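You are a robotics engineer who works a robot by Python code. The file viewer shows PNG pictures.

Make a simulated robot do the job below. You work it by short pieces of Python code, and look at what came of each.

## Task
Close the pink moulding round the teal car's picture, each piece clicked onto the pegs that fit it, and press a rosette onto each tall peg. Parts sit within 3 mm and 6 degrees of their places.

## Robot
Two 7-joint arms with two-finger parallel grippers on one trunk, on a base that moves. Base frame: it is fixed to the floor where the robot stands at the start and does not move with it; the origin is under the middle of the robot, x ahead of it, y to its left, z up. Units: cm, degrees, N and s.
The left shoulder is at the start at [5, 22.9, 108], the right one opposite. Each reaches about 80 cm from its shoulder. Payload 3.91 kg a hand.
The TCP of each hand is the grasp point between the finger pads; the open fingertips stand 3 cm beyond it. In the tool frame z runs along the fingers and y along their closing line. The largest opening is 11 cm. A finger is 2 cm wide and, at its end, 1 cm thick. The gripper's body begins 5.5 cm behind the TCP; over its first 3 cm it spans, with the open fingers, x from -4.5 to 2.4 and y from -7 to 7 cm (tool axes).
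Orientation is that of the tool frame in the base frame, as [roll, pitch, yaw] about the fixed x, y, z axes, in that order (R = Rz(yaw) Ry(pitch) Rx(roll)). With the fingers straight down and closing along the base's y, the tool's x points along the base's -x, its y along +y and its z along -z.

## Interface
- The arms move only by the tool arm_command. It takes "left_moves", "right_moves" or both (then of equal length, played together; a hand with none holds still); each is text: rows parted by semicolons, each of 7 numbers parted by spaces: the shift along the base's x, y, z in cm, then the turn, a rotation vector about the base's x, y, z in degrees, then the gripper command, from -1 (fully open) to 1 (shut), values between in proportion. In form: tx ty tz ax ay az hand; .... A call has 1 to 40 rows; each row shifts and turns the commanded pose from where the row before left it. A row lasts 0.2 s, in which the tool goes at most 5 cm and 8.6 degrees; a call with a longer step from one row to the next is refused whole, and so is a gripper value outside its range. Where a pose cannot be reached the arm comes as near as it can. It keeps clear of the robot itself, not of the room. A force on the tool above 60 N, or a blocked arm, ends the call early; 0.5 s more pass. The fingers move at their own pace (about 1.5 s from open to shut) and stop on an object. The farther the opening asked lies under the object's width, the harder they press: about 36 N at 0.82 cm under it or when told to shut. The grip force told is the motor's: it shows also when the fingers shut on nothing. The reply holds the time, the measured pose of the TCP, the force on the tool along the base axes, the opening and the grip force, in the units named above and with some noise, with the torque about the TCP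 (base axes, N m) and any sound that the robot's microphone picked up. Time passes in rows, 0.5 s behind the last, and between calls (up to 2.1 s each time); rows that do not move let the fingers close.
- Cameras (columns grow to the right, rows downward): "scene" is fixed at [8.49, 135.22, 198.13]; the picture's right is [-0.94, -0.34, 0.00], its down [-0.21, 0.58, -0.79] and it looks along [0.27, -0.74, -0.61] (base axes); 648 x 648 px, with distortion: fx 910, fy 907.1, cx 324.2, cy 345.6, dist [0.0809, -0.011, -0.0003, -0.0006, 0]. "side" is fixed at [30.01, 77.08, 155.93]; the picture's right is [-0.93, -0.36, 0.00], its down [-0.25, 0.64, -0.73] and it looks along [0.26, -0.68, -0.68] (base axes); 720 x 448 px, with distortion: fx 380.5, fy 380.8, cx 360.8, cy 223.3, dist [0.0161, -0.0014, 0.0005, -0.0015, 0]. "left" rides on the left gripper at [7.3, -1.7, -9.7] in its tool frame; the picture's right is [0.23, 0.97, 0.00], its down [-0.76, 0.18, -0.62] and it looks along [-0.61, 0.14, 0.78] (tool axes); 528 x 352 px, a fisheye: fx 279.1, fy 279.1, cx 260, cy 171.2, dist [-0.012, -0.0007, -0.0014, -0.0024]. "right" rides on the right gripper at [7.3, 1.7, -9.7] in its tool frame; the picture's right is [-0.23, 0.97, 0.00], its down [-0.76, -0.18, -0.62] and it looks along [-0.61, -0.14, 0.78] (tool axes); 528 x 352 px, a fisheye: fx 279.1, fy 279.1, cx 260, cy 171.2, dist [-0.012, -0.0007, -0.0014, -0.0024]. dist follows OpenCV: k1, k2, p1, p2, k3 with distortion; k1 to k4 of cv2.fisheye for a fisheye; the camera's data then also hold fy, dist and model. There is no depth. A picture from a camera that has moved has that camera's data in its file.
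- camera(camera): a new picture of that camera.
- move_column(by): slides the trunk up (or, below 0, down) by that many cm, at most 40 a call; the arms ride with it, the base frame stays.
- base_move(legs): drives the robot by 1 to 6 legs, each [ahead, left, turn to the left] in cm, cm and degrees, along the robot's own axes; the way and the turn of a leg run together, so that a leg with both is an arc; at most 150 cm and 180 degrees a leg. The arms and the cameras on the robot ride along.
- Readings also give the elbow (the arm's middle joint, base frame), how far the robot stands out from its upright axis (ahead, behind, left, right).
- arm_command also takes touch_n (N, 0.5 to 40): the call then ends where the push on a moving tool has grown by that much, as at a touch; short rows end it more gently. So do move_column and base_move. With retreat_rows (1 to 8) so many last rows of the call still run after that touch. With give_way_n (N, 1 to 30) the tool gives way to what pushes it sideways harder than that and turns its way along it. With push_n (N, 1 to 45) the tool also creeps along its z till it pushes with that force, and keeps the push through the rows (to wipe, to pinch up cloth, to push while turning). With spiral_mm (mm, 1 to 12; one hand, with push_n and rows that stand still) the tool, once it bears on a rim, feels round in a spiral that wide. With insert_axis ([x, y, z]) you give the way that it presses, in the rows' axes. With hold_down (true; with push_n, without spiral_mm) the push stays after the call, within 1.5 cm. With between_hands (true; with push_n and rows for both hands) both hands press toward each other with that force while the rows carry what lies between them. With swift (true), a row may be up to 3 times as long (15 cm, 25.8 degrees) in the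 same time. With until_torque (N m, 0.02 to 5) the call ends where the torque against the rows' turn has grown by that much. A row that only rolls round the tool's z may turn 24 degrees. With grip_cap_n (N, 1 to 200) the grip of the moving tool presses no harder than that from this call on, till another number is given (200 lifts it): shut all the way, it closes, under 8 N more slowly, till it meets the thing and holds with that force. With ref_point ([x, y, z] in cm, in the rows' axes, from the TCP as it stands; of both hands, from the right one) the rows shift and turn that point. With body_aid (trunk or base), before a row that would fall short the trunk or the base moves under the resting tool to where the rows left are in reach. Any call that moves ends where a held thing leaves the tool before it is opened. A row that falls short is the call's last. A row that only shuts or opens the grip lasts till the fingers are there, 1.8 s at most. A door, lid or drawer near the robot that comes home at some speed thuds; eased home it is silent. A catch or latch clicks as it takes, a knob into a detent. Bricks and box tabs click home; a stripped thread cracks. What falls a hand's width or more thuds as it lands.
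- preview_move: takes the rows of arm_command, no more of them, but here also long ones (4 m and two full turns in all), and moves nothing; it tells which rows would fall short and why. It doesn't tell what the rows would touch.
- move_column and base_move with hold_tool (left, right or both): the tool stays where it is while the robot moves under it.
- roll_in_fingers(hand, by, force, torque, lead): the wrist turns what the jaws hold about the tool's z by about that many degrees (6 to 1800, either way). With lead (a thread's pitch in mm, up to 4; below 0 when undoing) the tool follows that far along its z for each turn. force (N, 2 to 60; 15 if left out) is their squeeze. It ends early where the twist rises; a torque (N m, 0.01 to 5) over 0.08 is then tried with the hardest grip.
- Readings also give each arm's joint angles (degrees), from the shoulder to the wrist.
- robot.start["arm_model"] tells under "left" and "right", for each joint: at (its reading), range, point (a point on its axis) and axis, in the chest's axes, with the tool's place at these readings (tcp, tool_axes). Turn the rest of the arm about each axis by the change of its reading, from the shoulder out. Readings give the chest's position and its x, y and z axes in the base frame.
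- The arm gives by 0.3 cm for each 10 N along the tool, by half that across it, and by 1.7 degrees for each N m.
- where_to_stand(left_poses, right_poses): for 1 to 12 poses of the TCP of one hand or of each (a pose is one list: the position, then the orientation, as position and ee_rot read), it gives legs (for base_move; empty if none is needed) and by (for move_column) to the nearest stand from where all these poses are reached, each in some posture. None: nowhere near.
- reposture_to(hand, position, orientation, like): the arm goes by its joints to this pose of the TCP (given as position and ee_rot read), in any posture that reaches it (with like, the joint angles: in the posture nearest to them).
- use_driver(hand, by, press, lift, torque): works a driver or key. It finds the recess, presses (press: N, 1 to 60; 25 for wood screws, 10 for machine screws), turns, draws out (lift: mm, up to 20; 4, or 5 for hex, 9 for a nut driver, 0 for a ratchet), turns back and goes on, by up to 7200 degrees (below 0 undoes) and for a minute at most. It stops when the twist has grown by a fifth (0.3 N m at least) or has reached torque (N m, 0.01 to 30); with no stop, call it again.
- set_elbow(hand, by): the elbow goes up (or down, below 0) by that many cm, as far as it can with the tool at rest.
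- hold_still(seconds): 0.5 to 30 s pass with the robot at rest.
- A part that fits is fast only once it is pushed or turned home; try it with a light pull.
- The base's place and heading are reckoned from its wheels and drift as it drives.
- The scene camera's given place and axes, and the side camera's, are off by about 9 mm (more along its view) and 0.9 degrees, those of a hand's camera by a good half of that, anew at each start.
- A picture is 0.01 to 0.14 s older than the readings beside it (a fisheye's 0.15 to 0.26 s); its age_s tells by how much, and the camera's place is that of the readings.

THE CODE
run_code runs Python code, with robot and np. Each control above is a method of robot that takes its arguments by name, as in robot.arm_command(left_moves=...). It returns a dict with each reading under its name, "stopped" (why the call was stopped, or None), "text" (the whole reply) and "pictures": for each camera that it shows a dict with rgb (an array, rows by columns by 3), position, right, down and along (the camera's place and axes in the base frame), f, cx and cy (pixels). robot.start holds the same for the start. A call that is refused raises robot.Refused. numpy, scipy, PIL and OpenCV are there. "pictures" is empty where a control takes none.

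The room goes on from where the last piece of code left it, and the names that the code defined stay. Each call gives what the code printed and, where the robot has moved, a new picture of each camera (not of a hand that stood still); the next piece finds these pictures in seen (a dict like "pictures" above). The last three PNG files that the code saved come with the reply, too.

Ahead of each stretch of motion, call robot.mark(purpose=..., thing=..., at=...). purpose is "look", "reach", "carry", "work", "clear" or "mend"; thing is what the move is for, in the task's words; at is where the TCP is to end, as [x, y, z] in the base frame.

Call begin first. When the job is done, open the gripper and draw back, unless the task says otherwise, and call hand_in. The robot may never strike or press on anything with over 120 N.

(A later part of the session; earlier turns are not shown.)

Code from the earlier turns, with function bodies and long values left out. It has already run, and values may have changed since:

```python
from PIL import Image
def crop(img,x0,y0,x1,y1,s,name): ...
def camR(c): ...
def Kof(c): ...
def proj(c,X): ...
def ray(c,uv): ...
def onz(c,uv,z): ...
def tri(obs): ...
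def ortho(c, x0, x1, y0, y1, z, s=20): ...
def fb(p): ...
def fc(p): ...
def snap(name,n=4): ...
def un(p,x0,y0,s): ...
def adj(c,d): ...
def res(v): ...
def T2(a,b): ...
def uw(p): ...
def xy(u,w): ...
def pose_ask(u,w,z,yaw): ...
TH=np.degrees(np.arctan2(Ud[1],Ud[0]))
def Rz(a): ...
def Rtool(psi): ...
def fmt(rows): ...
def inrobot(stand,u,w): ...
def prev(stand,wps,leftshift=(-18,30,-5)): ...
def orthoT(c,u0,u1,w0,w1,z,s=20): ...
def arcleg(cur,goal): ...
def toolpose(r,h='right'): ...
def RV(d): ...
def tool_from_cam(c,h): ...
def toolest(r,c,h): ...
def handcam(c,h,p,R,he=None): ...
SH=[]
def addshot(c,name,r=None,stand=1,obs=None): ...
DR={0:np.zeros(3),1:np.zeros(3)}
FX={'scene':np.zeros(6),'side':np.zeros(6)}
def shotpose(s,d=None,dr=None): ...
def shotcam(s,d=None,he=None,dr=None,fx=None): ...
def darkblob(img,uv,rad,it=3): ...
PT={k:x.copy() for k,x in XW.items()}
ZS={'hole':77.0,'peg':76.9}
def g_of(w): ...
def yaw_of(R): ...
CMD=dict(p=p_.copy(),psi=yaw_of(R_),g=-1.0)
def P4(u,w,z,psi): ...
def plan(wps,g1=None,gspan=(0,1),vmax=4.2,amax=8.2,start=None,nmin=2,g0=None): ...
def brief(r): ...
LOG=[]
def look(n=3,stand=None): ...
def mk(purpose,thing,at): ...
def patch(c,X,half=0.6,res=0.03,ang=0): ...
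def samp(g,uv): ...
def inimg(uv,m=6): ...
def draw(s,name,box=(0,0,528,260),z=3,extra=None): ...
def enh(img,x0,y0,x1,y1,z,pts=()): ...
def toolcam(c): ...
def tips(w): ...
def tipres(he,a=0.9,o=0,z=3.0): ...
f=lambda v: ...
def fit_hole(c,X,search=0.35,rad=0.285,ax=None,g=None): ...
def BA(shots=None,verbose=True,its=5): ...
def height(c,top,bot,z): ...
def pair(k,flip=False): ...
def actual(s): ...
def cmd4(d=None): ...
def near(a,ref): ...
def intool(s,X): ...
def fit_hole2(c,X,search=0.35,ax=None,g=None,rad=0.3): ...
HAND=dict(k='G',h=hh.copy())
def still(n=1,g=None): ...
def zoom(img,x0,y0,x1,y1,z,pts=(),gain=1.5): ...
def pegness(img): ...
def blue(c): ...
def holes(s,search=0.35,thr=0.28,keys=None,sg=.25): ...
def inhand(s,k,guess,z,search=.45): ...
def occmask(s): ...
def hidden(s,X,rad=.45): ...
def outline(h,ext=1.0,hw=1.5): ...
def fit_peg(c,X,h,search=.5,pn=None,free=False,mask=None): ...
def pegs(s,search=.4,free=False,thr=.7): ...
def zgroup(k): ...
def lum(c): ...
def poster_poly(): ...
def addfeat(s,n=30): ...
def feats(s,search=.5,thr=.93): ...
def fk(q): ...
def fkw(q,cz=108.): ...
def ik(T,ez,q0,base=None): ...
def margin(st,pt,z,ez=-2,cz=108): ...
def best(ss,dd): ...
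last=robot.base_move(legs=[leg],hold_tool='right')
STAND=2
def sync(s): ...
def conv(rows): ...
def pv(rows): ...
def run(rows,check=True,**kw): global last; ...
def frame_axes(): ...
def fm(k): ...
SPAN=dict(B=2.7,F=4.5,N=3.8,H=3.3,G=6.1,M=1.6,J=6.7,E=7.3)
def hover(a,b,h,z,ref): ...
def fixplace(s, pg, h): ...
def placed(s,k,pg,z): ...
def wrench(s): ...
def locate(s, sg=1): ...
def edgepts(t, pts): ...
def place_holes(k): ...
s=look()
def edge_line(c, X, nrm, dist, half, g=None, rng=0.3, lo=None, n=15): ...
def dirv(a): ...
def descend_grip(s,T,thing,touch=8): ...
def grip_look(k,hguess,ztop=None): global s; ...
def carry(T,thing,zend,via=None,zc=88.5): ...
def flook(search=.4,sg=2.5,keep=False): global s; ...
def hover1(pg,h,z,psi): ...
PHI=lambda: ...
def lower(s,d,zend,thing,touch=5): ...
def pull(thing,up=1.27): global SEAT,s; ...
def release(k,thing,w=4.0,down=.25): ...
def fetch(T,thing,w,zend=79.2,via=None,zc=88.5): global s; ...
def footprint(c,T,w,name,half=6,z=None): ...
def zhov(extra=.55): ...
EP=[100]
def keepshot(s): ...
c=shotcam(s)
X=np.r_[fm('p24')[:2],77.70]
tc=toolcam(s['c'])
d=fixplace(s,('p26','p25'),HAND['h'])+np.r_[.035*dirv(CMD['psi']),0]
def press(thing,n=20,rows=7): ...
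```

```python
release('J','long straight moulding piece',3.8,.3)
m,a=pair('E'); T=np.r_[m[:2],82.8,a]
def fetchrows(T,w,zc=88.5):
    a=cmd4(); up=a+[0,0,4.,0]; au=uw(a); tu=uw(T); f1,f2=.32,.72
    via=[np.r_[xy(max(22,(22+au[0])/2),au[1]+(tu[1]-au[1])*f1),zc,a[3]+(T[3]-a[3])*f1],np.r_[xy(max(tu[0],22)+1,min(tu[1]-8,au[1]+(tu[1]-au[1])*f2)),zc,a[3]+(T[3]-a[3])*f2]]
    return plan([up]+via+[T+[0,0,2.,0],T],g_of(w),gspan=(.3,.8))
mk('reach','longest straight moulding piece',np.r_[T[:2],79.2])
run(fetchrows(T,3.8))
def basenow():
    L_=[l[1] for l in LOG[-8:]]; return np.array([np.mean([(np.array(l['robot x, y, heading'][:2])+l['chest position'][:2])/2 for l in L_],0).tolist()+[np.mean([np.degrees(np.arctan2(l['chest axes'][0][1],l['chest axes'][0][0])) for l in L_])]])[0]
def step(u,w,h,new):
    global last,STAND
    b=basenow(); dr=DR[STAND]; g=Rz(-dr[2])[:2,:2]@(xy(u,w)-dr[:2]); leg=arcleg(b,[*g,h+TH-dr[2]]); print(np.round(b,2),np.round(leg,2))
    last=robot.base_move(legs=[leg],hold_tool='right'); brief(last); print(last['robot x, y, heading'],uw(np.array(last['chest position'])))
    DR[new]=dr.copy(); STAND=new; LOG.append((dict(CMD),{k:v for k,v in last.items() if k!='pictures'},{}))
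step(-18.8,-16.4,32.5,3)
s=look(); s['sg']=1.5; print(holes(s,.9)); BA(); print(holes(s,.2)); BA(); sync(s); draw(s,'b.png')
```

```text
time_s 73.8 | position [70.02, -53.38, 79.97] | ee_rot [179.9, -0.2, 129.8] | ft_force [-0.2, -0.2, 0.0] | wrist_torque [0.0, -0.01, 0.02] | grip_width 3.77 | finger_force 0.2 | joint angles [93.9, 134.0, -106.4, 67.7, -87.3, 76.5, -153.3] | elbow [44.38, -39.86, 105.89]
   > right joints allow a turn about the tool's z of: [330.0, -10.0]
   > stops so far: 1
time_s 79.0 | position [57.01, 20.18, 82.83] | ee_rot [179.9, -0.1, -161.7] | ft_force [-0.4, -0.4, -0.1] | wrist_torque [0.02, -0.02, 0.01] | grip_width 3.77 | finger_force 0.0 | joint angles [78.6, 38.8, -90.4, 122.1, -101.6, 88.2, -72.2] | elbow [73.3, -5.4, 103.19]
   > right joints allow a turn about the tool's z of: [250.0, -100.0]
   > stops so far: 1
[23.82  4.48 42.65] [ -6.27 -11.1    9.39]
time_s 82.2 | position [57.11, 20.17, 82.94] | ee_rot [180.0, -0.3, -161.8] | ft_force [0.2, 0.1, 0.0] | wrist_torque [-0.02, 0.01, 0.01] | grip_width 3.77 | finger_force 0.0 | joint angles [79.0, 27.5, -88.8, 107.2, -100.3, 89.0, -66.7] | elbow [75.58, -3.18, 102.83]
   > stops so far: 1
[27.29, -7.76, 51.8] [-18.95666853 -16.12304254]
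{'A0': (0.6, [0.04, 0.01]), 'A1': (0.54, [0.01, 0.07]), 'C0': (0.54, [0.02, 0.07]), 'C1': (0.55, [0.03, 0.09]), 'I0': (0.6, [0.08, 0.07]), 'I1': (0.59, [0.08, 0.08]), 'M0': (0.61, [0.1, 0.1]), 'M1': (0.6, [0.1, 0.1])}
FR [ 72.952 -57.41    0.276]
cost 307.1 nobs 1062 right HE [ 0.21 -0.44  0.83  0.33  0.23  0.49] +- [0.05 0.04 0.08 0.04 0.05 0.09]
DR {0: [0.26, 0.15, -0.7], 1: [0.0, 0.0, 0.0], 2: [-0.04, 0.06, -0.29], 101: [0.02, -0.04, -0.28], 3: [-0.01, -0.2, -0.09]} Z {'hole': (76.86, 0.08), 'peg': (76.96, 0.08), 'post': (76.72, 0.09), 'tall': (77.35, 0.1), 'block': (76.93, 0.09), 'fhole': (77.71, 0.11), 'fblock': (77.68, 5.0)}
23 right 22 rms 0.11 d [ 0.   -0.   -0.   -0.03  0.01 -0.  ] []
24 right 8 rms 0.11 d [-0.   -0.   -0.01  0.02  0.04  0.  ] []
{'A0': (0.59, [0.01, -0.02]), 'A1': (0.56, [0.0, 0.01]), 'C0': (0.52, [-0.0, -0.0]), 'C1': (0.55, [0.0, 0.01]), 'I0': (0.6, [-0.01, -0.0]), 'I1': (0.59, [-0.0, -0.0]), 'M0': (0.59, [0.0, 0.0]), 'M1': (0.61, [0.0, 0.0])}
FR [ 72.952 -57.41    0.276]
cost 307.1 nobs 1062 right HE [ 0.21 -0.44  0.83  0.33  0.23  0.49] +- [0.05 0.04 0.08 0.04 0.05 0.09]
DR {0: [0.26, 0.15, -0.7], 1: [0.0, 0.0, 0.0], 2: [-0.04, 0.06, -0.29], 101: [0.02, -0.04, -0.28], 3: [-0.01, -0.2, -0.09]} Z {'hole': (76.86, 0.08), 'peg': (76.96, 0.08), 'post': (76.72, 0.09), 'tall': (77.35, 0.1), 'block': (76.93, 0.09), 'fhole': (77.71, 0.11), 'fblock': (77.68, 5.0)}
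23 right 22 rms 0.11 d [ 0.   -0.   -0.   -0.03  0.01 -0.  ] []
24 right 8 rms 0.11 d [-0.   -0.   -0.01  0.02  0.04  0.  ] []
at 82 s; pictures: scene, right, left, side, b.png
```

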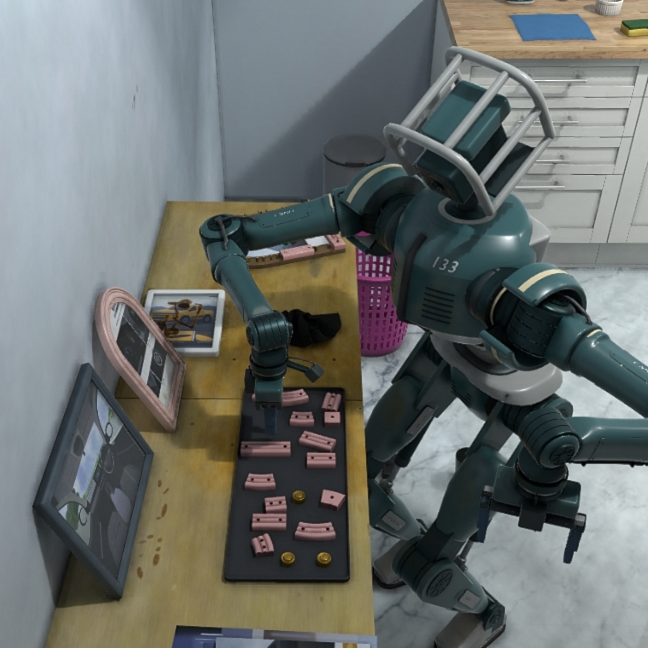

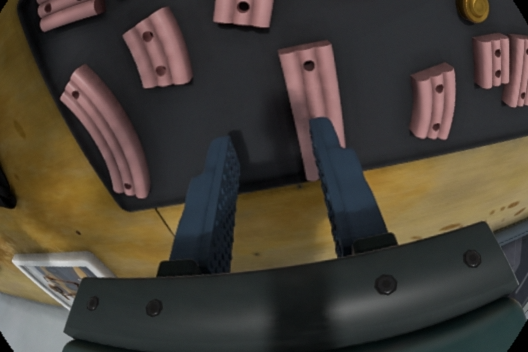

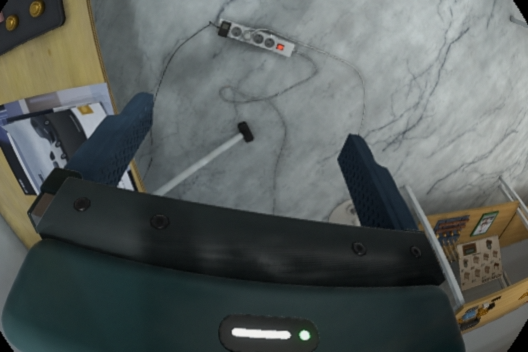

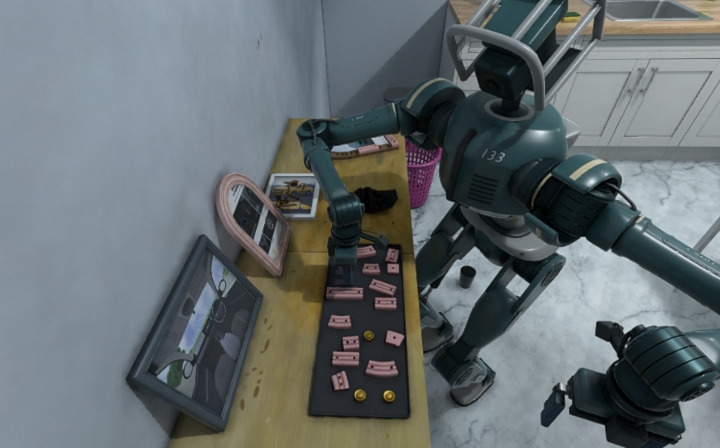

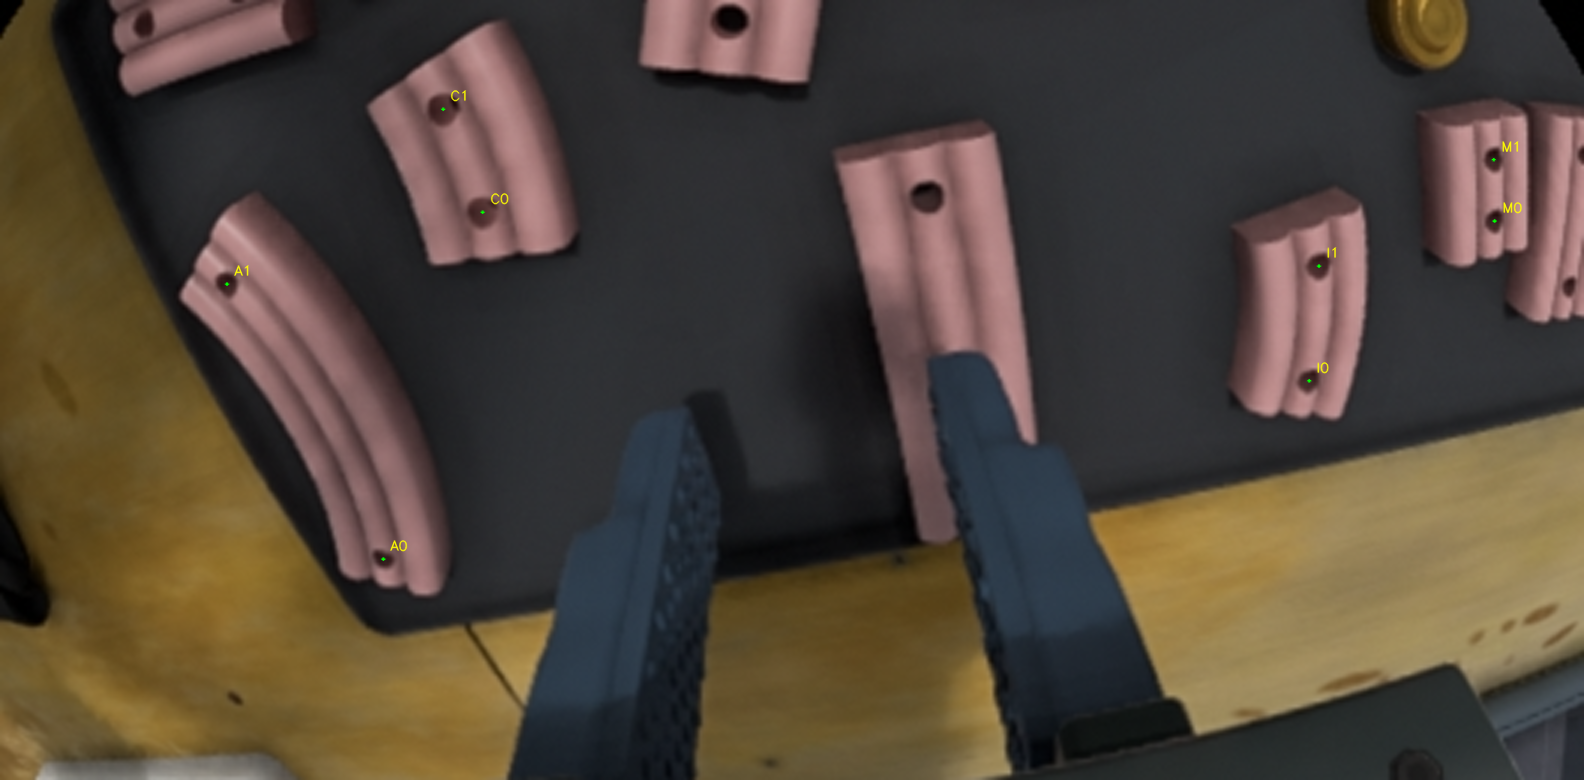

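```python
c=shotcam(s); X1=onz(c,un((927,197),0,0,3),ZS['hole'])[0]; uv,sc_,dd,R_=fit_hole2(c,X1,.2,g=blue(c),rad=.32); X1=X1+np.r_[dd,0]
print('E1',uw(X1),'was',uw(PT['E1']),sc_,R_)
e=edge_line(c,X1-[0,0,.25],dirv(TH-90),1.5,6.5,lo=0,rng=.5); e2=edge_line(c,X1-[0,0,.25],dirv(TH+90),1.5,0,lo=-4,rng=.5); print(e,e2)
sc2=snap('scene',3); cs=adj(sc2,FX['scene']); sd2=snap('side',3); cd=adj(sd2,FX['side'])
Image.fromarray(np.vstack([orthoT(shotcam(SH[0]),1,27,-16,36,76.86,22),orthoT(cs,1,27,-16,36,76.86,22)])).save('a.png')
Image.fromarray(orthoT(c,10,27,-8,12,76.86,45)).save('b.png')
```

```text
E1 [15.62563089  2.71917325] was [14.60787116 -0.03831515] 0.5854111447862504 0.3324376949485794
(np.float64(1.5075379961976687), np.float64(-0.15766902011494432), np.float64(0.010237099999629367)) (np.float64(1.5046781837645116), np.float64(-0.004069066805812515), np.float64(0.008531093420548223))
at 82 s; pictures: a.png, b.png
```

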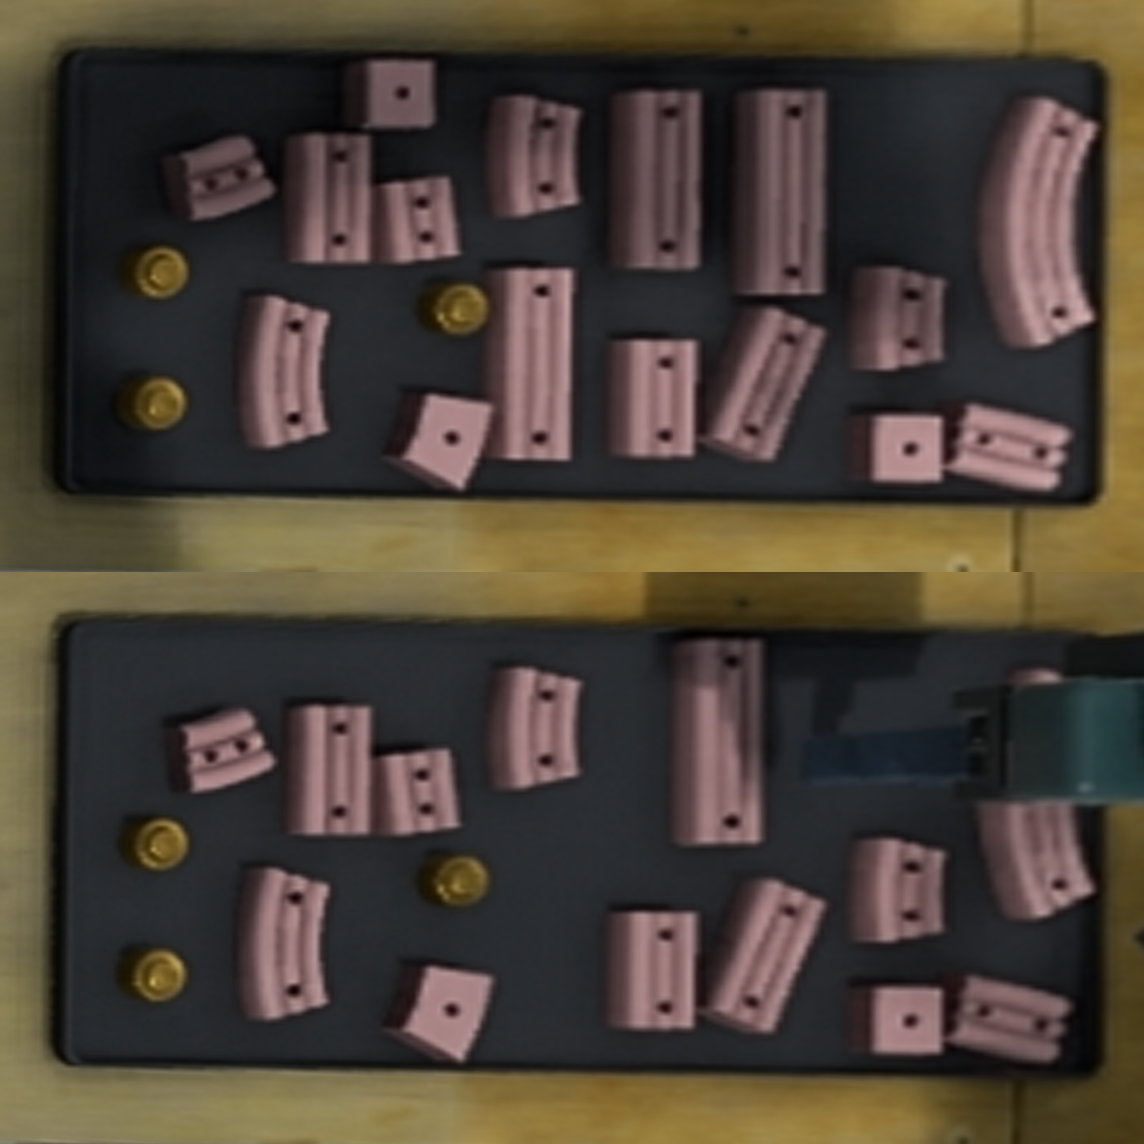

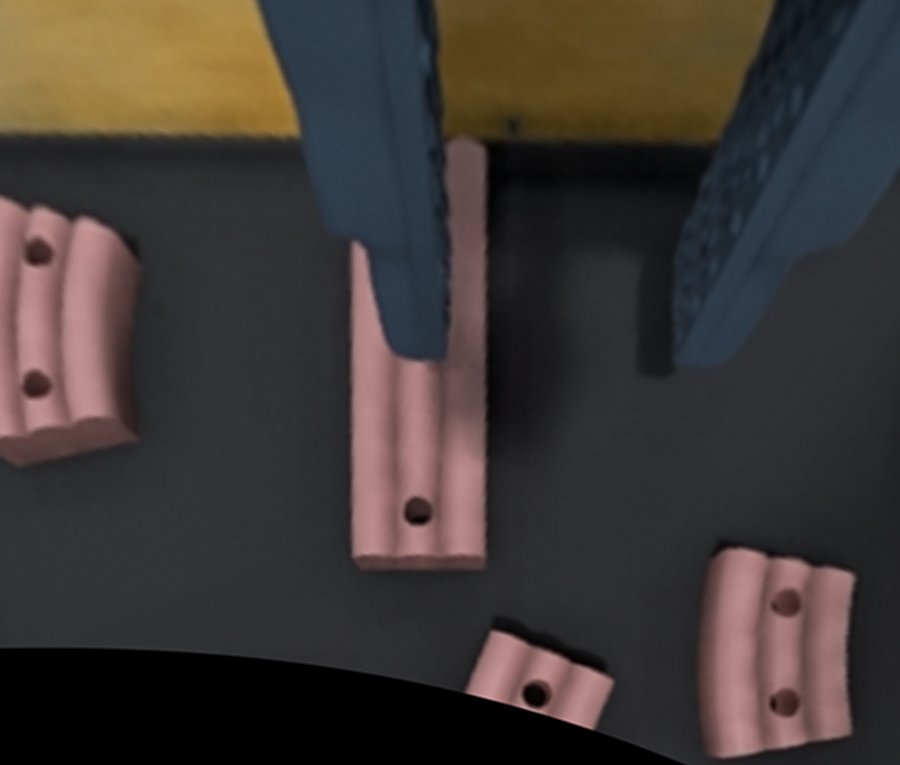

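```python
def descend_grip(s,T,thing,touch=8,zmid=1.4):
    T=np.array(T,float); T[3]=near(T[3],CMD['psi']); Tc=T-(actual(s)-cmd4())
    mk('reach',thing,T)
    rows=plan([np.r_[Tc[:2],Tc[2]+zmid,Tc[3]],Tc],vmax=1.6,amax=4)+still(1)+still(1,1)
    r=run(rows,touch_n=touch)
    assert not r['stopped'],r['stopped']
a=TH-.15; m=X1+3.65*dirv(a)
descend_grip(s,np.r_[m[:2],ZS['hole']+2.27,a],'longest straight moulding piece',zmid=2.0)
grip_look('E',[(-3.65,0),(3.65,0)])
```

```text
time_s 85.5 | position [57.15, 23.09, 79.1] | ee_rot [-180.0, -0.3, -160.7] | ft_force [0.0, -0.3, -0.3] | wrist_torque [0.0, -0.02, 0.03] | grip_width 2.89 | finger_force 35.7 | joint angles [76.0, 22.5, -91.2, 97.8, -103.4, 85.3, -71.6] | elbow [74.27, -1.67, 100.94]
   > right_mean force: [0.07, -0.13, 0.1]
   > right joints allow a turn about the tool's z of: [260.0, -100.0]
   > stops so far: 1
E [-3.685  0.006  2.274] 0.56 0.34 [286.34 203.45]
E [3.682 0.008 2.274] 0.56 0.34 [254.14  80.45]
8 landmarks; d [-0.    0.06 -0.03 -0.07 -0.01 -0.  ] span 7.367 7.3 actual-cmd [ 0.01  0.08 -0.01  0.12]
at 86 s; pictures: scene, right, side, b.png
```

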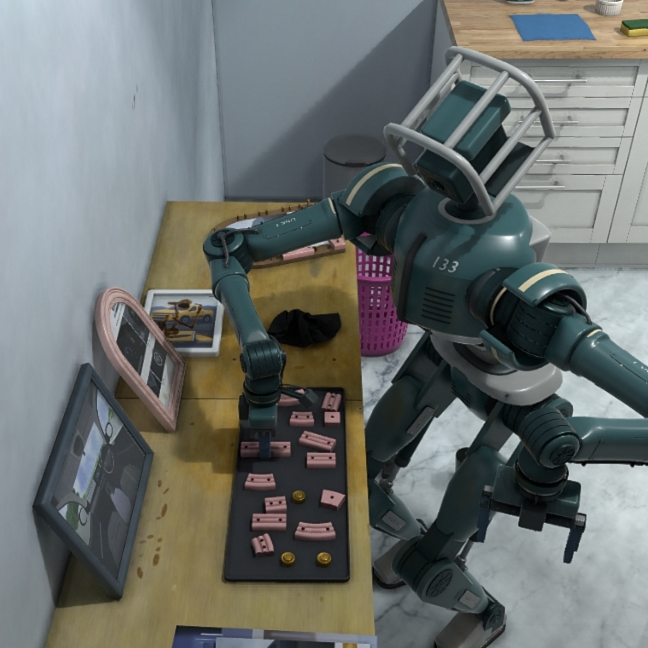

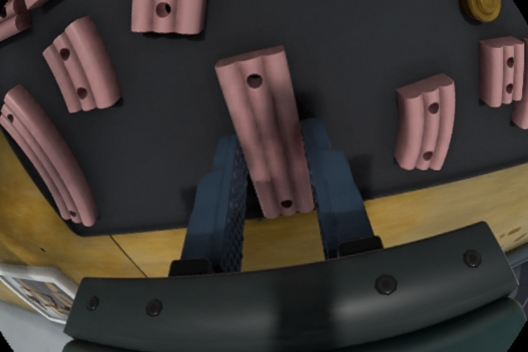

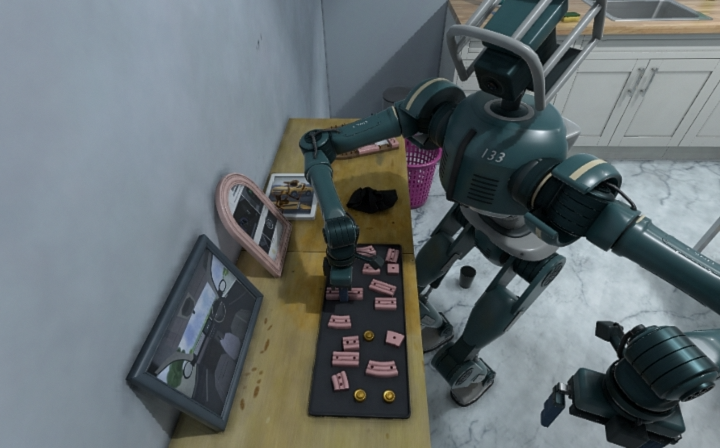

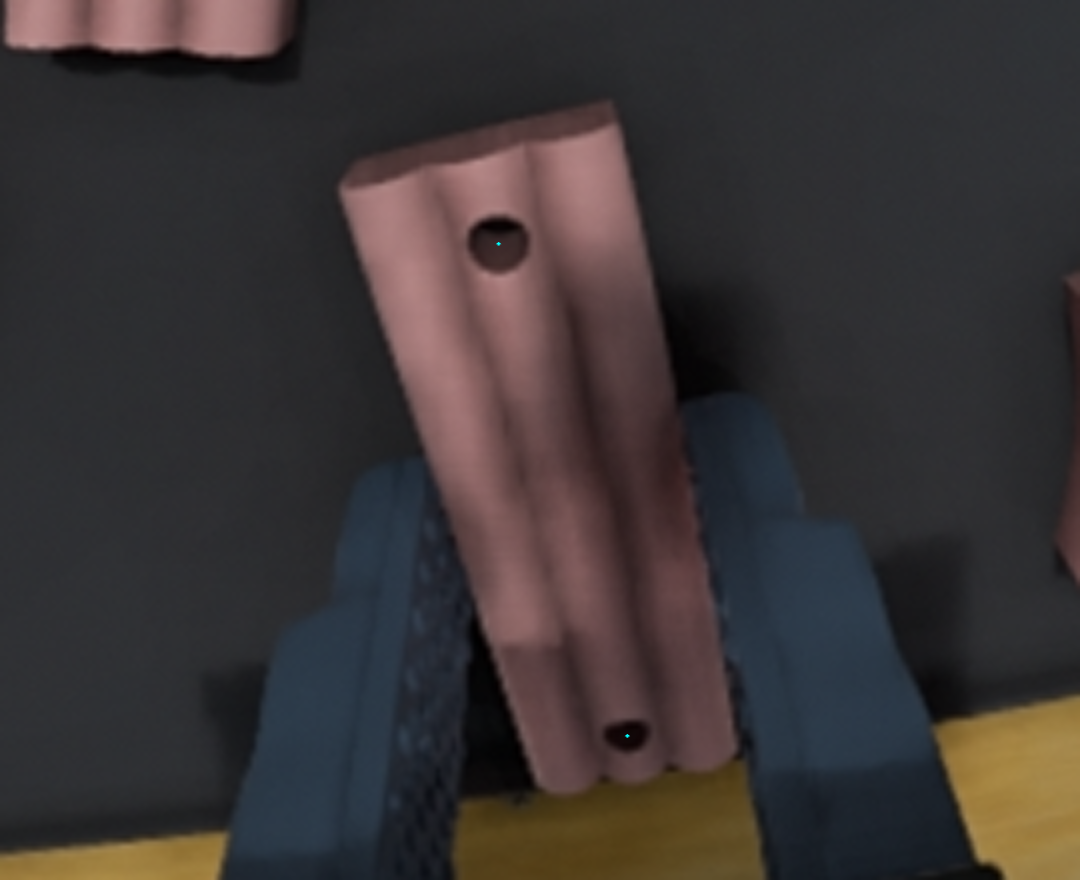

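```python
def fixspan():
    h=HAND['h']; e=h[0]-h[1]; h[0]=h[1]+e/np.linalg.norm(e)*SPAN[HAND['k']]
def arrive(pg,search=.6):
    flook(search); keepshot(s); BA(verbose=False); feats(s,.125,.9); pegs(s,.1); BA(its=3); draw(s,'a.png')
    d=fixplace(s,pg,HAND['h']); print('fix',np.round(d,3),'actual-cmd',np.round(actual(s)-cmd4(),2)); inhand(s,HAND['k'],HAND['h'],HAND['h'][0,2],.2); return d
sync(s); fixspan()
T=hover('p28','p27',HAND['h'],zhov(.6),-50); print(T)
carry(T,'longest straight moulding piece',79.9); d=arrive(('p28','p27'))
```

```text
[ 75.74205796 -60.78762981  81.67400206 -50.32044386]
26 rows
time_s 91.2 | position [75.8, -60.55, 81.61] | ee_rot [179.9, -0.3, 129.7] | ft_force [0.1, 0.3, -0.1] | wrist_torque [0.0, 0.0, -0.01] | grip_width 2.89 | finger_force 35.8 | joint angles [85.6, 143.4, -107.1, 73.1, -80.4, 72.5, -150.2] | elbow [49.43, -48.82, 109.23]
   > right_mean force: [0.04, -0.07, -0.78]
   > right joints allow a turn about the tool's z of: [360.0, -20.0]
   > stops so far: 1
located with 16 points, rms 0.25 d [-0.11 -0.01 -0.02  0.04  0.09  0.  ]
located with 17 points, rms 0.24 d [-0.11 -0.01 -0.01  0.03  0.1  -0.  ]
['f0', 'f2', 'f4', 'f6', 'f9', 'f12', 'f13', 'f16', 'f18', 'f21', 'f22'] ['p3', 'p4', 'p5', 'p6', 'p7'] {'hJ1': (0.59, [0.01, 0.01])}
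FR [ 72.95  -57.408   0.271]
cost 312.6 nobs 1112 right HE [ 0.2  -0.44  0.83  0.34  0.23  0.49] +- [0.05 0.04 0.08 0.04 0.05 0.09]
DR {0: [0.26, 0.16, -0.7], 1: [0.0, 0.0, 0.0], 2: [-0.03, 0.06, -0.29], 101: [-0.0, -0.07, -0.26], 3: [-0.01, -0.13, -0.09], 102: [-0.11, -0.11, -0.1]} Z {'hole': (76.86, 0.08), 'peg': (76.97, 0.08), 'post': (76.72, 0.08), 'tall': (77.35, 0.09), 'block': (76.93, 0.09), 'fhole': (77.71, 0.1), 'fblock': (77.68, 5.0)}
25 right 8 rms 0.09 d [-0.    0.06 -0.03 -0.07 -0.01 -0.  ] []
26 right 17 rms 0.16 d [-0.   -0.   -0.02  0.    0.02  0.  ] []
fix [0.131 0.005 0.    0.123] actual-cmd [-0.12 -0.02 -0.07 -0.13]
E [-3.679 -0.016  2.274] 0.52 0.33 [285.98 203.44]
E [ 3.681 -0.001  2.274] 0.55 0.33 [253.98  80.51]
at 91 s; pictures: scene, right, side, a.png
```

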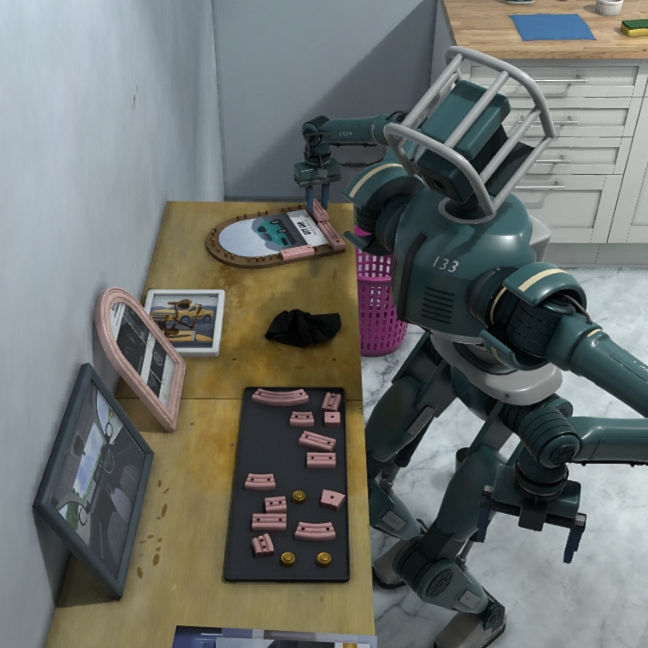

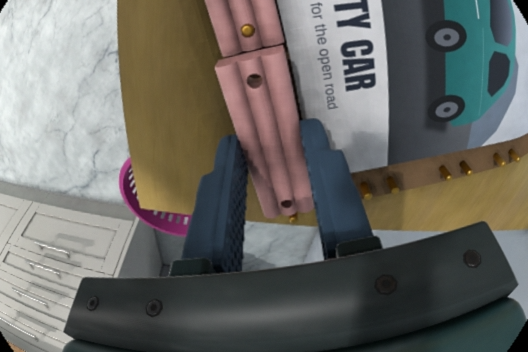

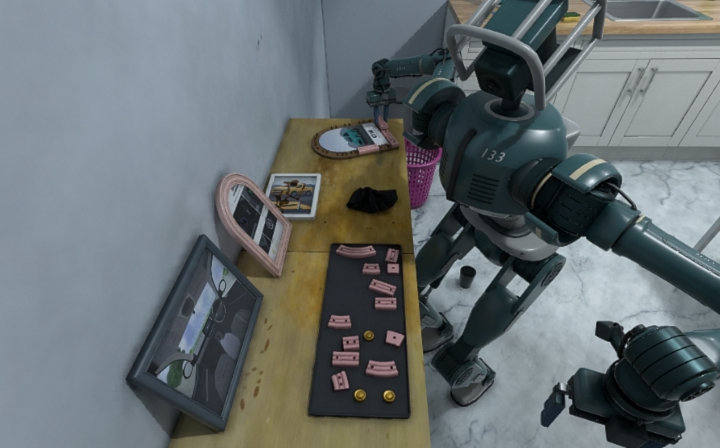

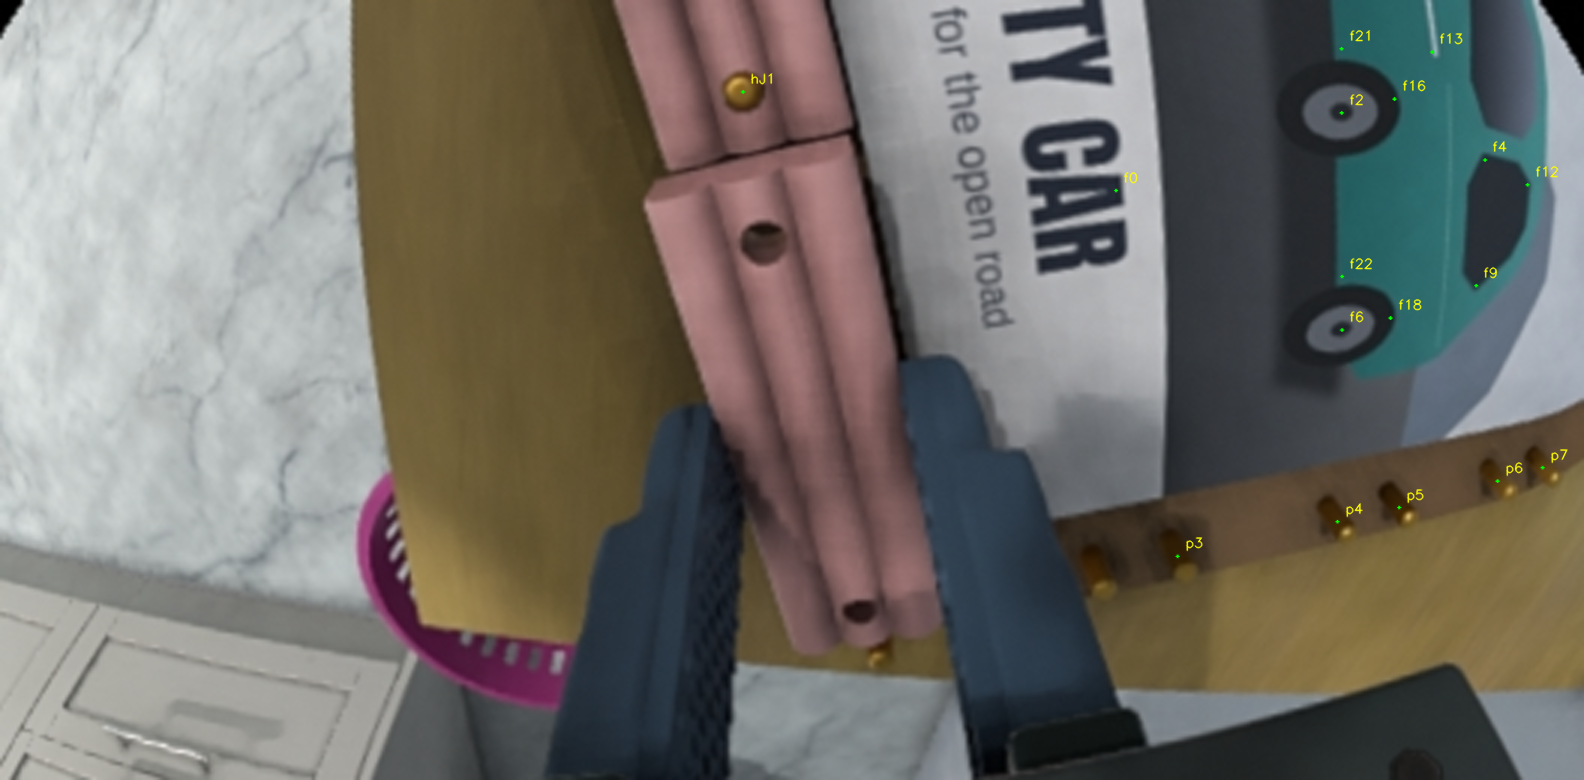

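```python
def seat(d,thing,pg,bias=.02):
    zend=77.72+HAND['h'][0,2]+.02
    r=lower(s,d+np.r_[bias*dirv(CMD['psi']),0],zend,thing+', onto its pegs'); flook(sg=3); z=actual(s)[2]
    print('lowered to %.2f (wanted %.2f)'%(z,zend),'fix',np.round(fixplace(s,pg,HAND['h']),3)); draw(s,'a.png',(130,0,400,240),4)
    if z>zend+.25: print('NOT DOWN'); wrench(s); return False
    if not press(thing): print('NO SNAP'); return False
    pull(thing,1.2); return True
seat(d,'longest straight moulding piece',('p28','p27'))
```

```text
time_s 92.6 | position [75.85, -60.74, 80.99] | ee_rot [179.9, -0.3, 129.7] | ft_force [-0.9, 0.8, -0.5] | wrist_torque [-0.01, 0.01, 0.03] | grip_width 2.89 | finger_force 35.8 | joint angles [86.2, 142.8, -107.9, 72.4, -80.5, 72.1, -150.3] | elbow [49.73, -48.86, 108.85]
   > right joints allow a turn about the tool's z of: [360.0, -20.0]
   > stops so far: 1
   > stopped in row 4 (right hand): the force on the tool changed by as much as was asked; the commanded pose now lies on the row's line, as far along as the tool got
located with 16 points, rms 0.17 d [-0.02  0.14 -0.03  0.02  0.06 -0.03]
located with 16 points, rms 0.17 d [-0.02  0.14 -0.03  0.02  0.06 -0.04]
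['f0', 'f2', 'f4', 'f6', 'f9', 'f12', 'f13', 'f16', 'f18', 'f22'] ['p3', 'p4', 'p5', 'p6', 'p7'] {'hJ1': (0.53, [0.0, -0.0])}
lowered to 81.12 (wanted 80.01) fix [-0.068  0.007  0.     0.125]
NOT DOWN
F tool [ 1.2 -0.2  0.5] contact at x,y [7.28 1.72]
at 93 s; pictures: scene, right, side, a.png
```

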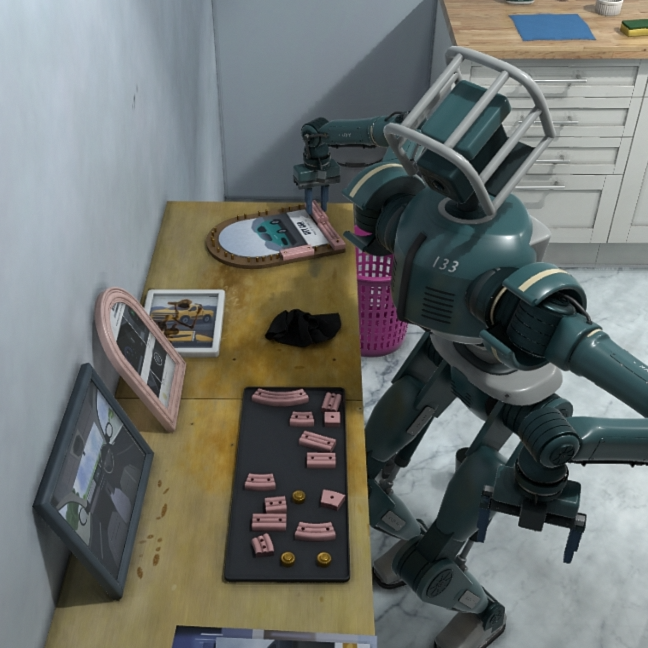

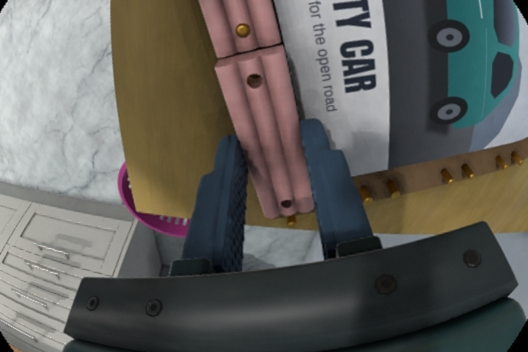

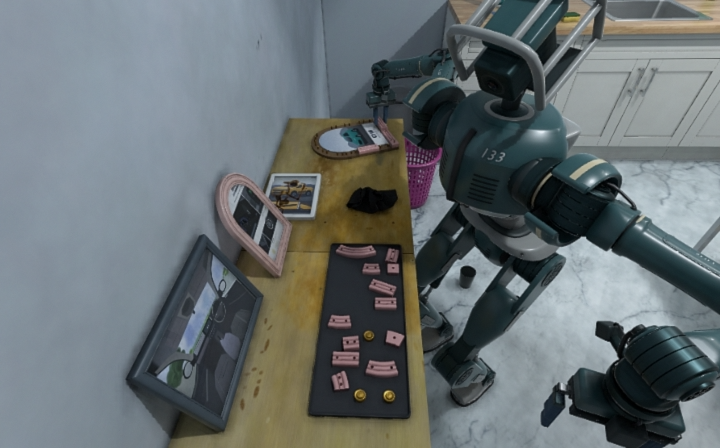

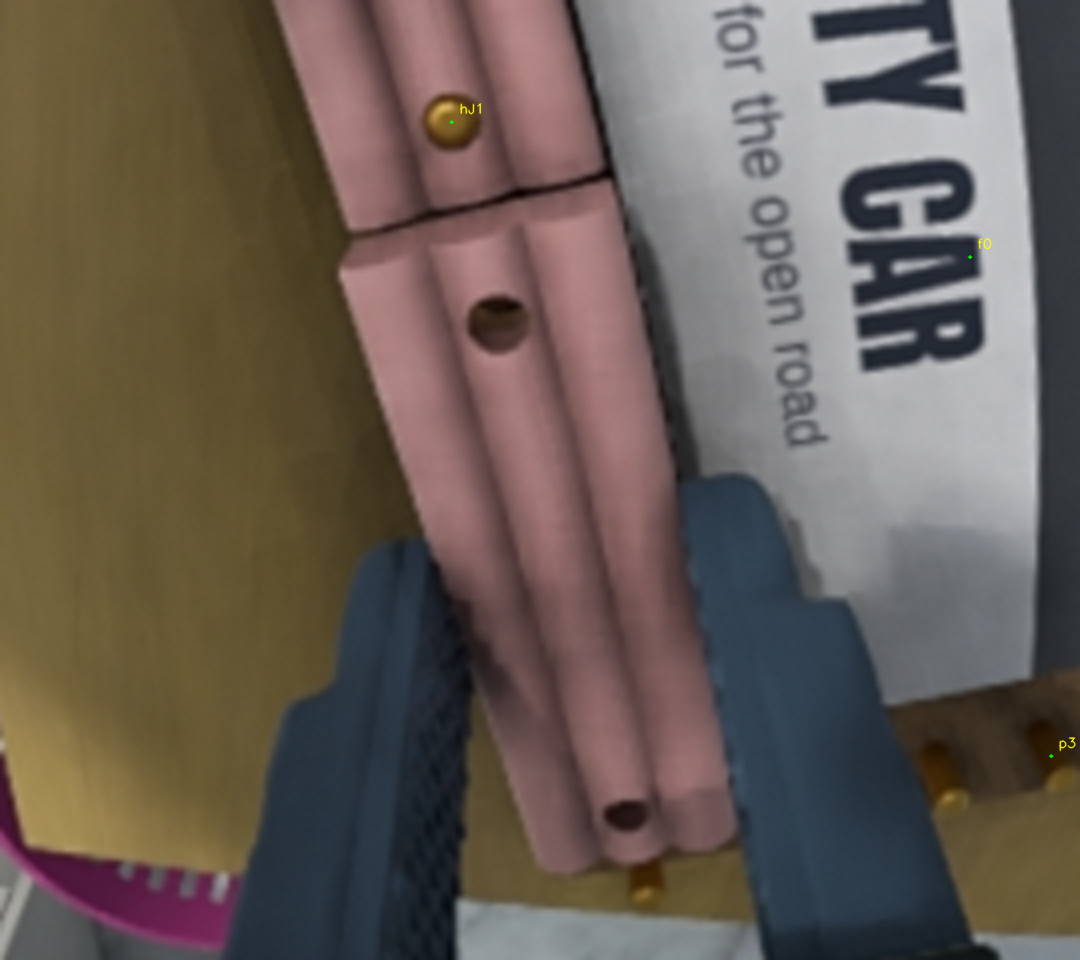

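```python
def lower(s,d,zend,thing,touch=8):
    sync(s); a=cmd4(); g=CMD['g']; mk('work',thing,np.r_[(a+d)[:2],zend-.1])
    dz=a[2]-zend; first=float(np.clip(dz-1.35,0,.25)); n=int(np.ceil((dz-first-.2)/.3)); st=(dz-first-.2)/n
    rows=[[d[0]*.7,d[1]*.7,-first*.3,0,0,d[3]*.7,g],[d[0]*.3,d[1]*.3,-first*.7,0,0,d[3]*.3,g]]+[[0,0,-st,0,0,0,g]]*n+[[0,0,-.2,0,0,0,g]]
    return run(rows+still(1),touch_n=touch)
d=fixplace(s,('p28','p27'),HAND['h'])
seat(d,'longest straight moulding piece',('p28','p27'),bias=.01)
```

```text
time_s 94.3 | position [75.81, -60.61, 80.04] | ee_rot [179.9, -0.3, 129.7] | ft_force [-0.7, 0.9, -0.2] | wrist_torque [-0.01, -0.07, 0.01] | grip_width 2.89 | finger_force 35.6 | joint angles [87.3, 142.6, -109.4, 72.0, -80.9, 71.0, -150.4] | elbow [50.11, -48.89, 108.56]
   > right joints allow a turn about the tool's z of: [360.0, -20.0]
   > stops so far: 1
located with 15 points, rms 0.31 d [-0.07  0.01  0.15  0.06  0.06 -0.07]
located with 15 points, rms 0.13 d [-0.08  0.01  0.15  0.02  0.02 -0.07]
['f0', 'f2', 'f4', 'f6', 'f9', 'f13', 'f16', 'f18', 'f21', 'f22'] ['p3', 'p4', 'p5', 'p6'] {'hJ1': (0.54, [0.0, -0.0])}
lowered to 80.22 (wanted 80.01) fix [0.044 0.043 0.    0.136]
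time_s 96.0 | position [75.8, -60.58, 79.92] | ee_rot [179.9, -0.2, 129.7] | ft_force [-0.2, 0.7, 20.9] | wrist_torque [0.04, 0.15, 0.03] | grip_width 2.89 | finger_force 35.7 | joint angles [87.7, 142.2, -110.0, 71.3, -80.8, 70.7, -150.6] | elbow [50.2, -48.86, 108.68]
   > right_mean force: [0.25, 0.12, 16.07]
   > right joints allow a turn about the tool's z of: [360.0, -20.0]
   > heard: snap
   > stops so far: 1
located with 15 points, rms 0.16 d [-0.04  0.07 -0.04 -0.03  0.06 -0.  ]
located with 15 points, rms 0.15 d [-0.04  0.07 -0.04 -0.03  0.06 -0.01]
['f0', 'f2', 'f4', 'f6', 'f9', 'f13', 'f16', 'f18', 'f21', 'f22'] ['p3', 'p4', 'p5', 'p6'] {'hJ1': (0.54, [-0.0, -0.0])}
F tool [  0.8   0.3 -20.9] contact at x,y [ 0.5  -0.47]
top of the piece at 77.64
time_s 97.2 | position [75.8, -60.58, 79.98] | ee_rot [-179.8, -0.2, 129.6] | ft_force [0.5, 0.7, -5.3] | wrist_torque [-0.11, -0.01, -0.01] | grip_width 2.89 | finger_force 36.5 | joint angles [86.9, 142.5, -109.6, 72.2, -80.7, 70.6, -150.2] | elbow [49.78, -48.91, 109.05]
   > right_mean force: [-0.01, 0.8, -5.29]
   > right joints allow a turn about the tool's z of: [360.0, -20.0]
   > stops so far: 1
located with 15 points, rms 0.17 d [-0.06  0.03 -0.12  0.21 -0.08 -0.01]
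located with 15 points, rms 0.17 d [-0.06  0.02 -0.12  0.22 -0.07 -0.01]
['f0', 'f2', 'f4', 'f6', 'f9', 'f13', 'f16', 'f18', 'f21', 'f22'] ['p3', 'p4', 'p5', 'p6'] {'hJ1': (0.53, [-0.0, -0.0])}
hand rose 0.09 by the readings, 0.01 against the board
at 97 s; pictures: scene, right, side, a.png, b.png
```

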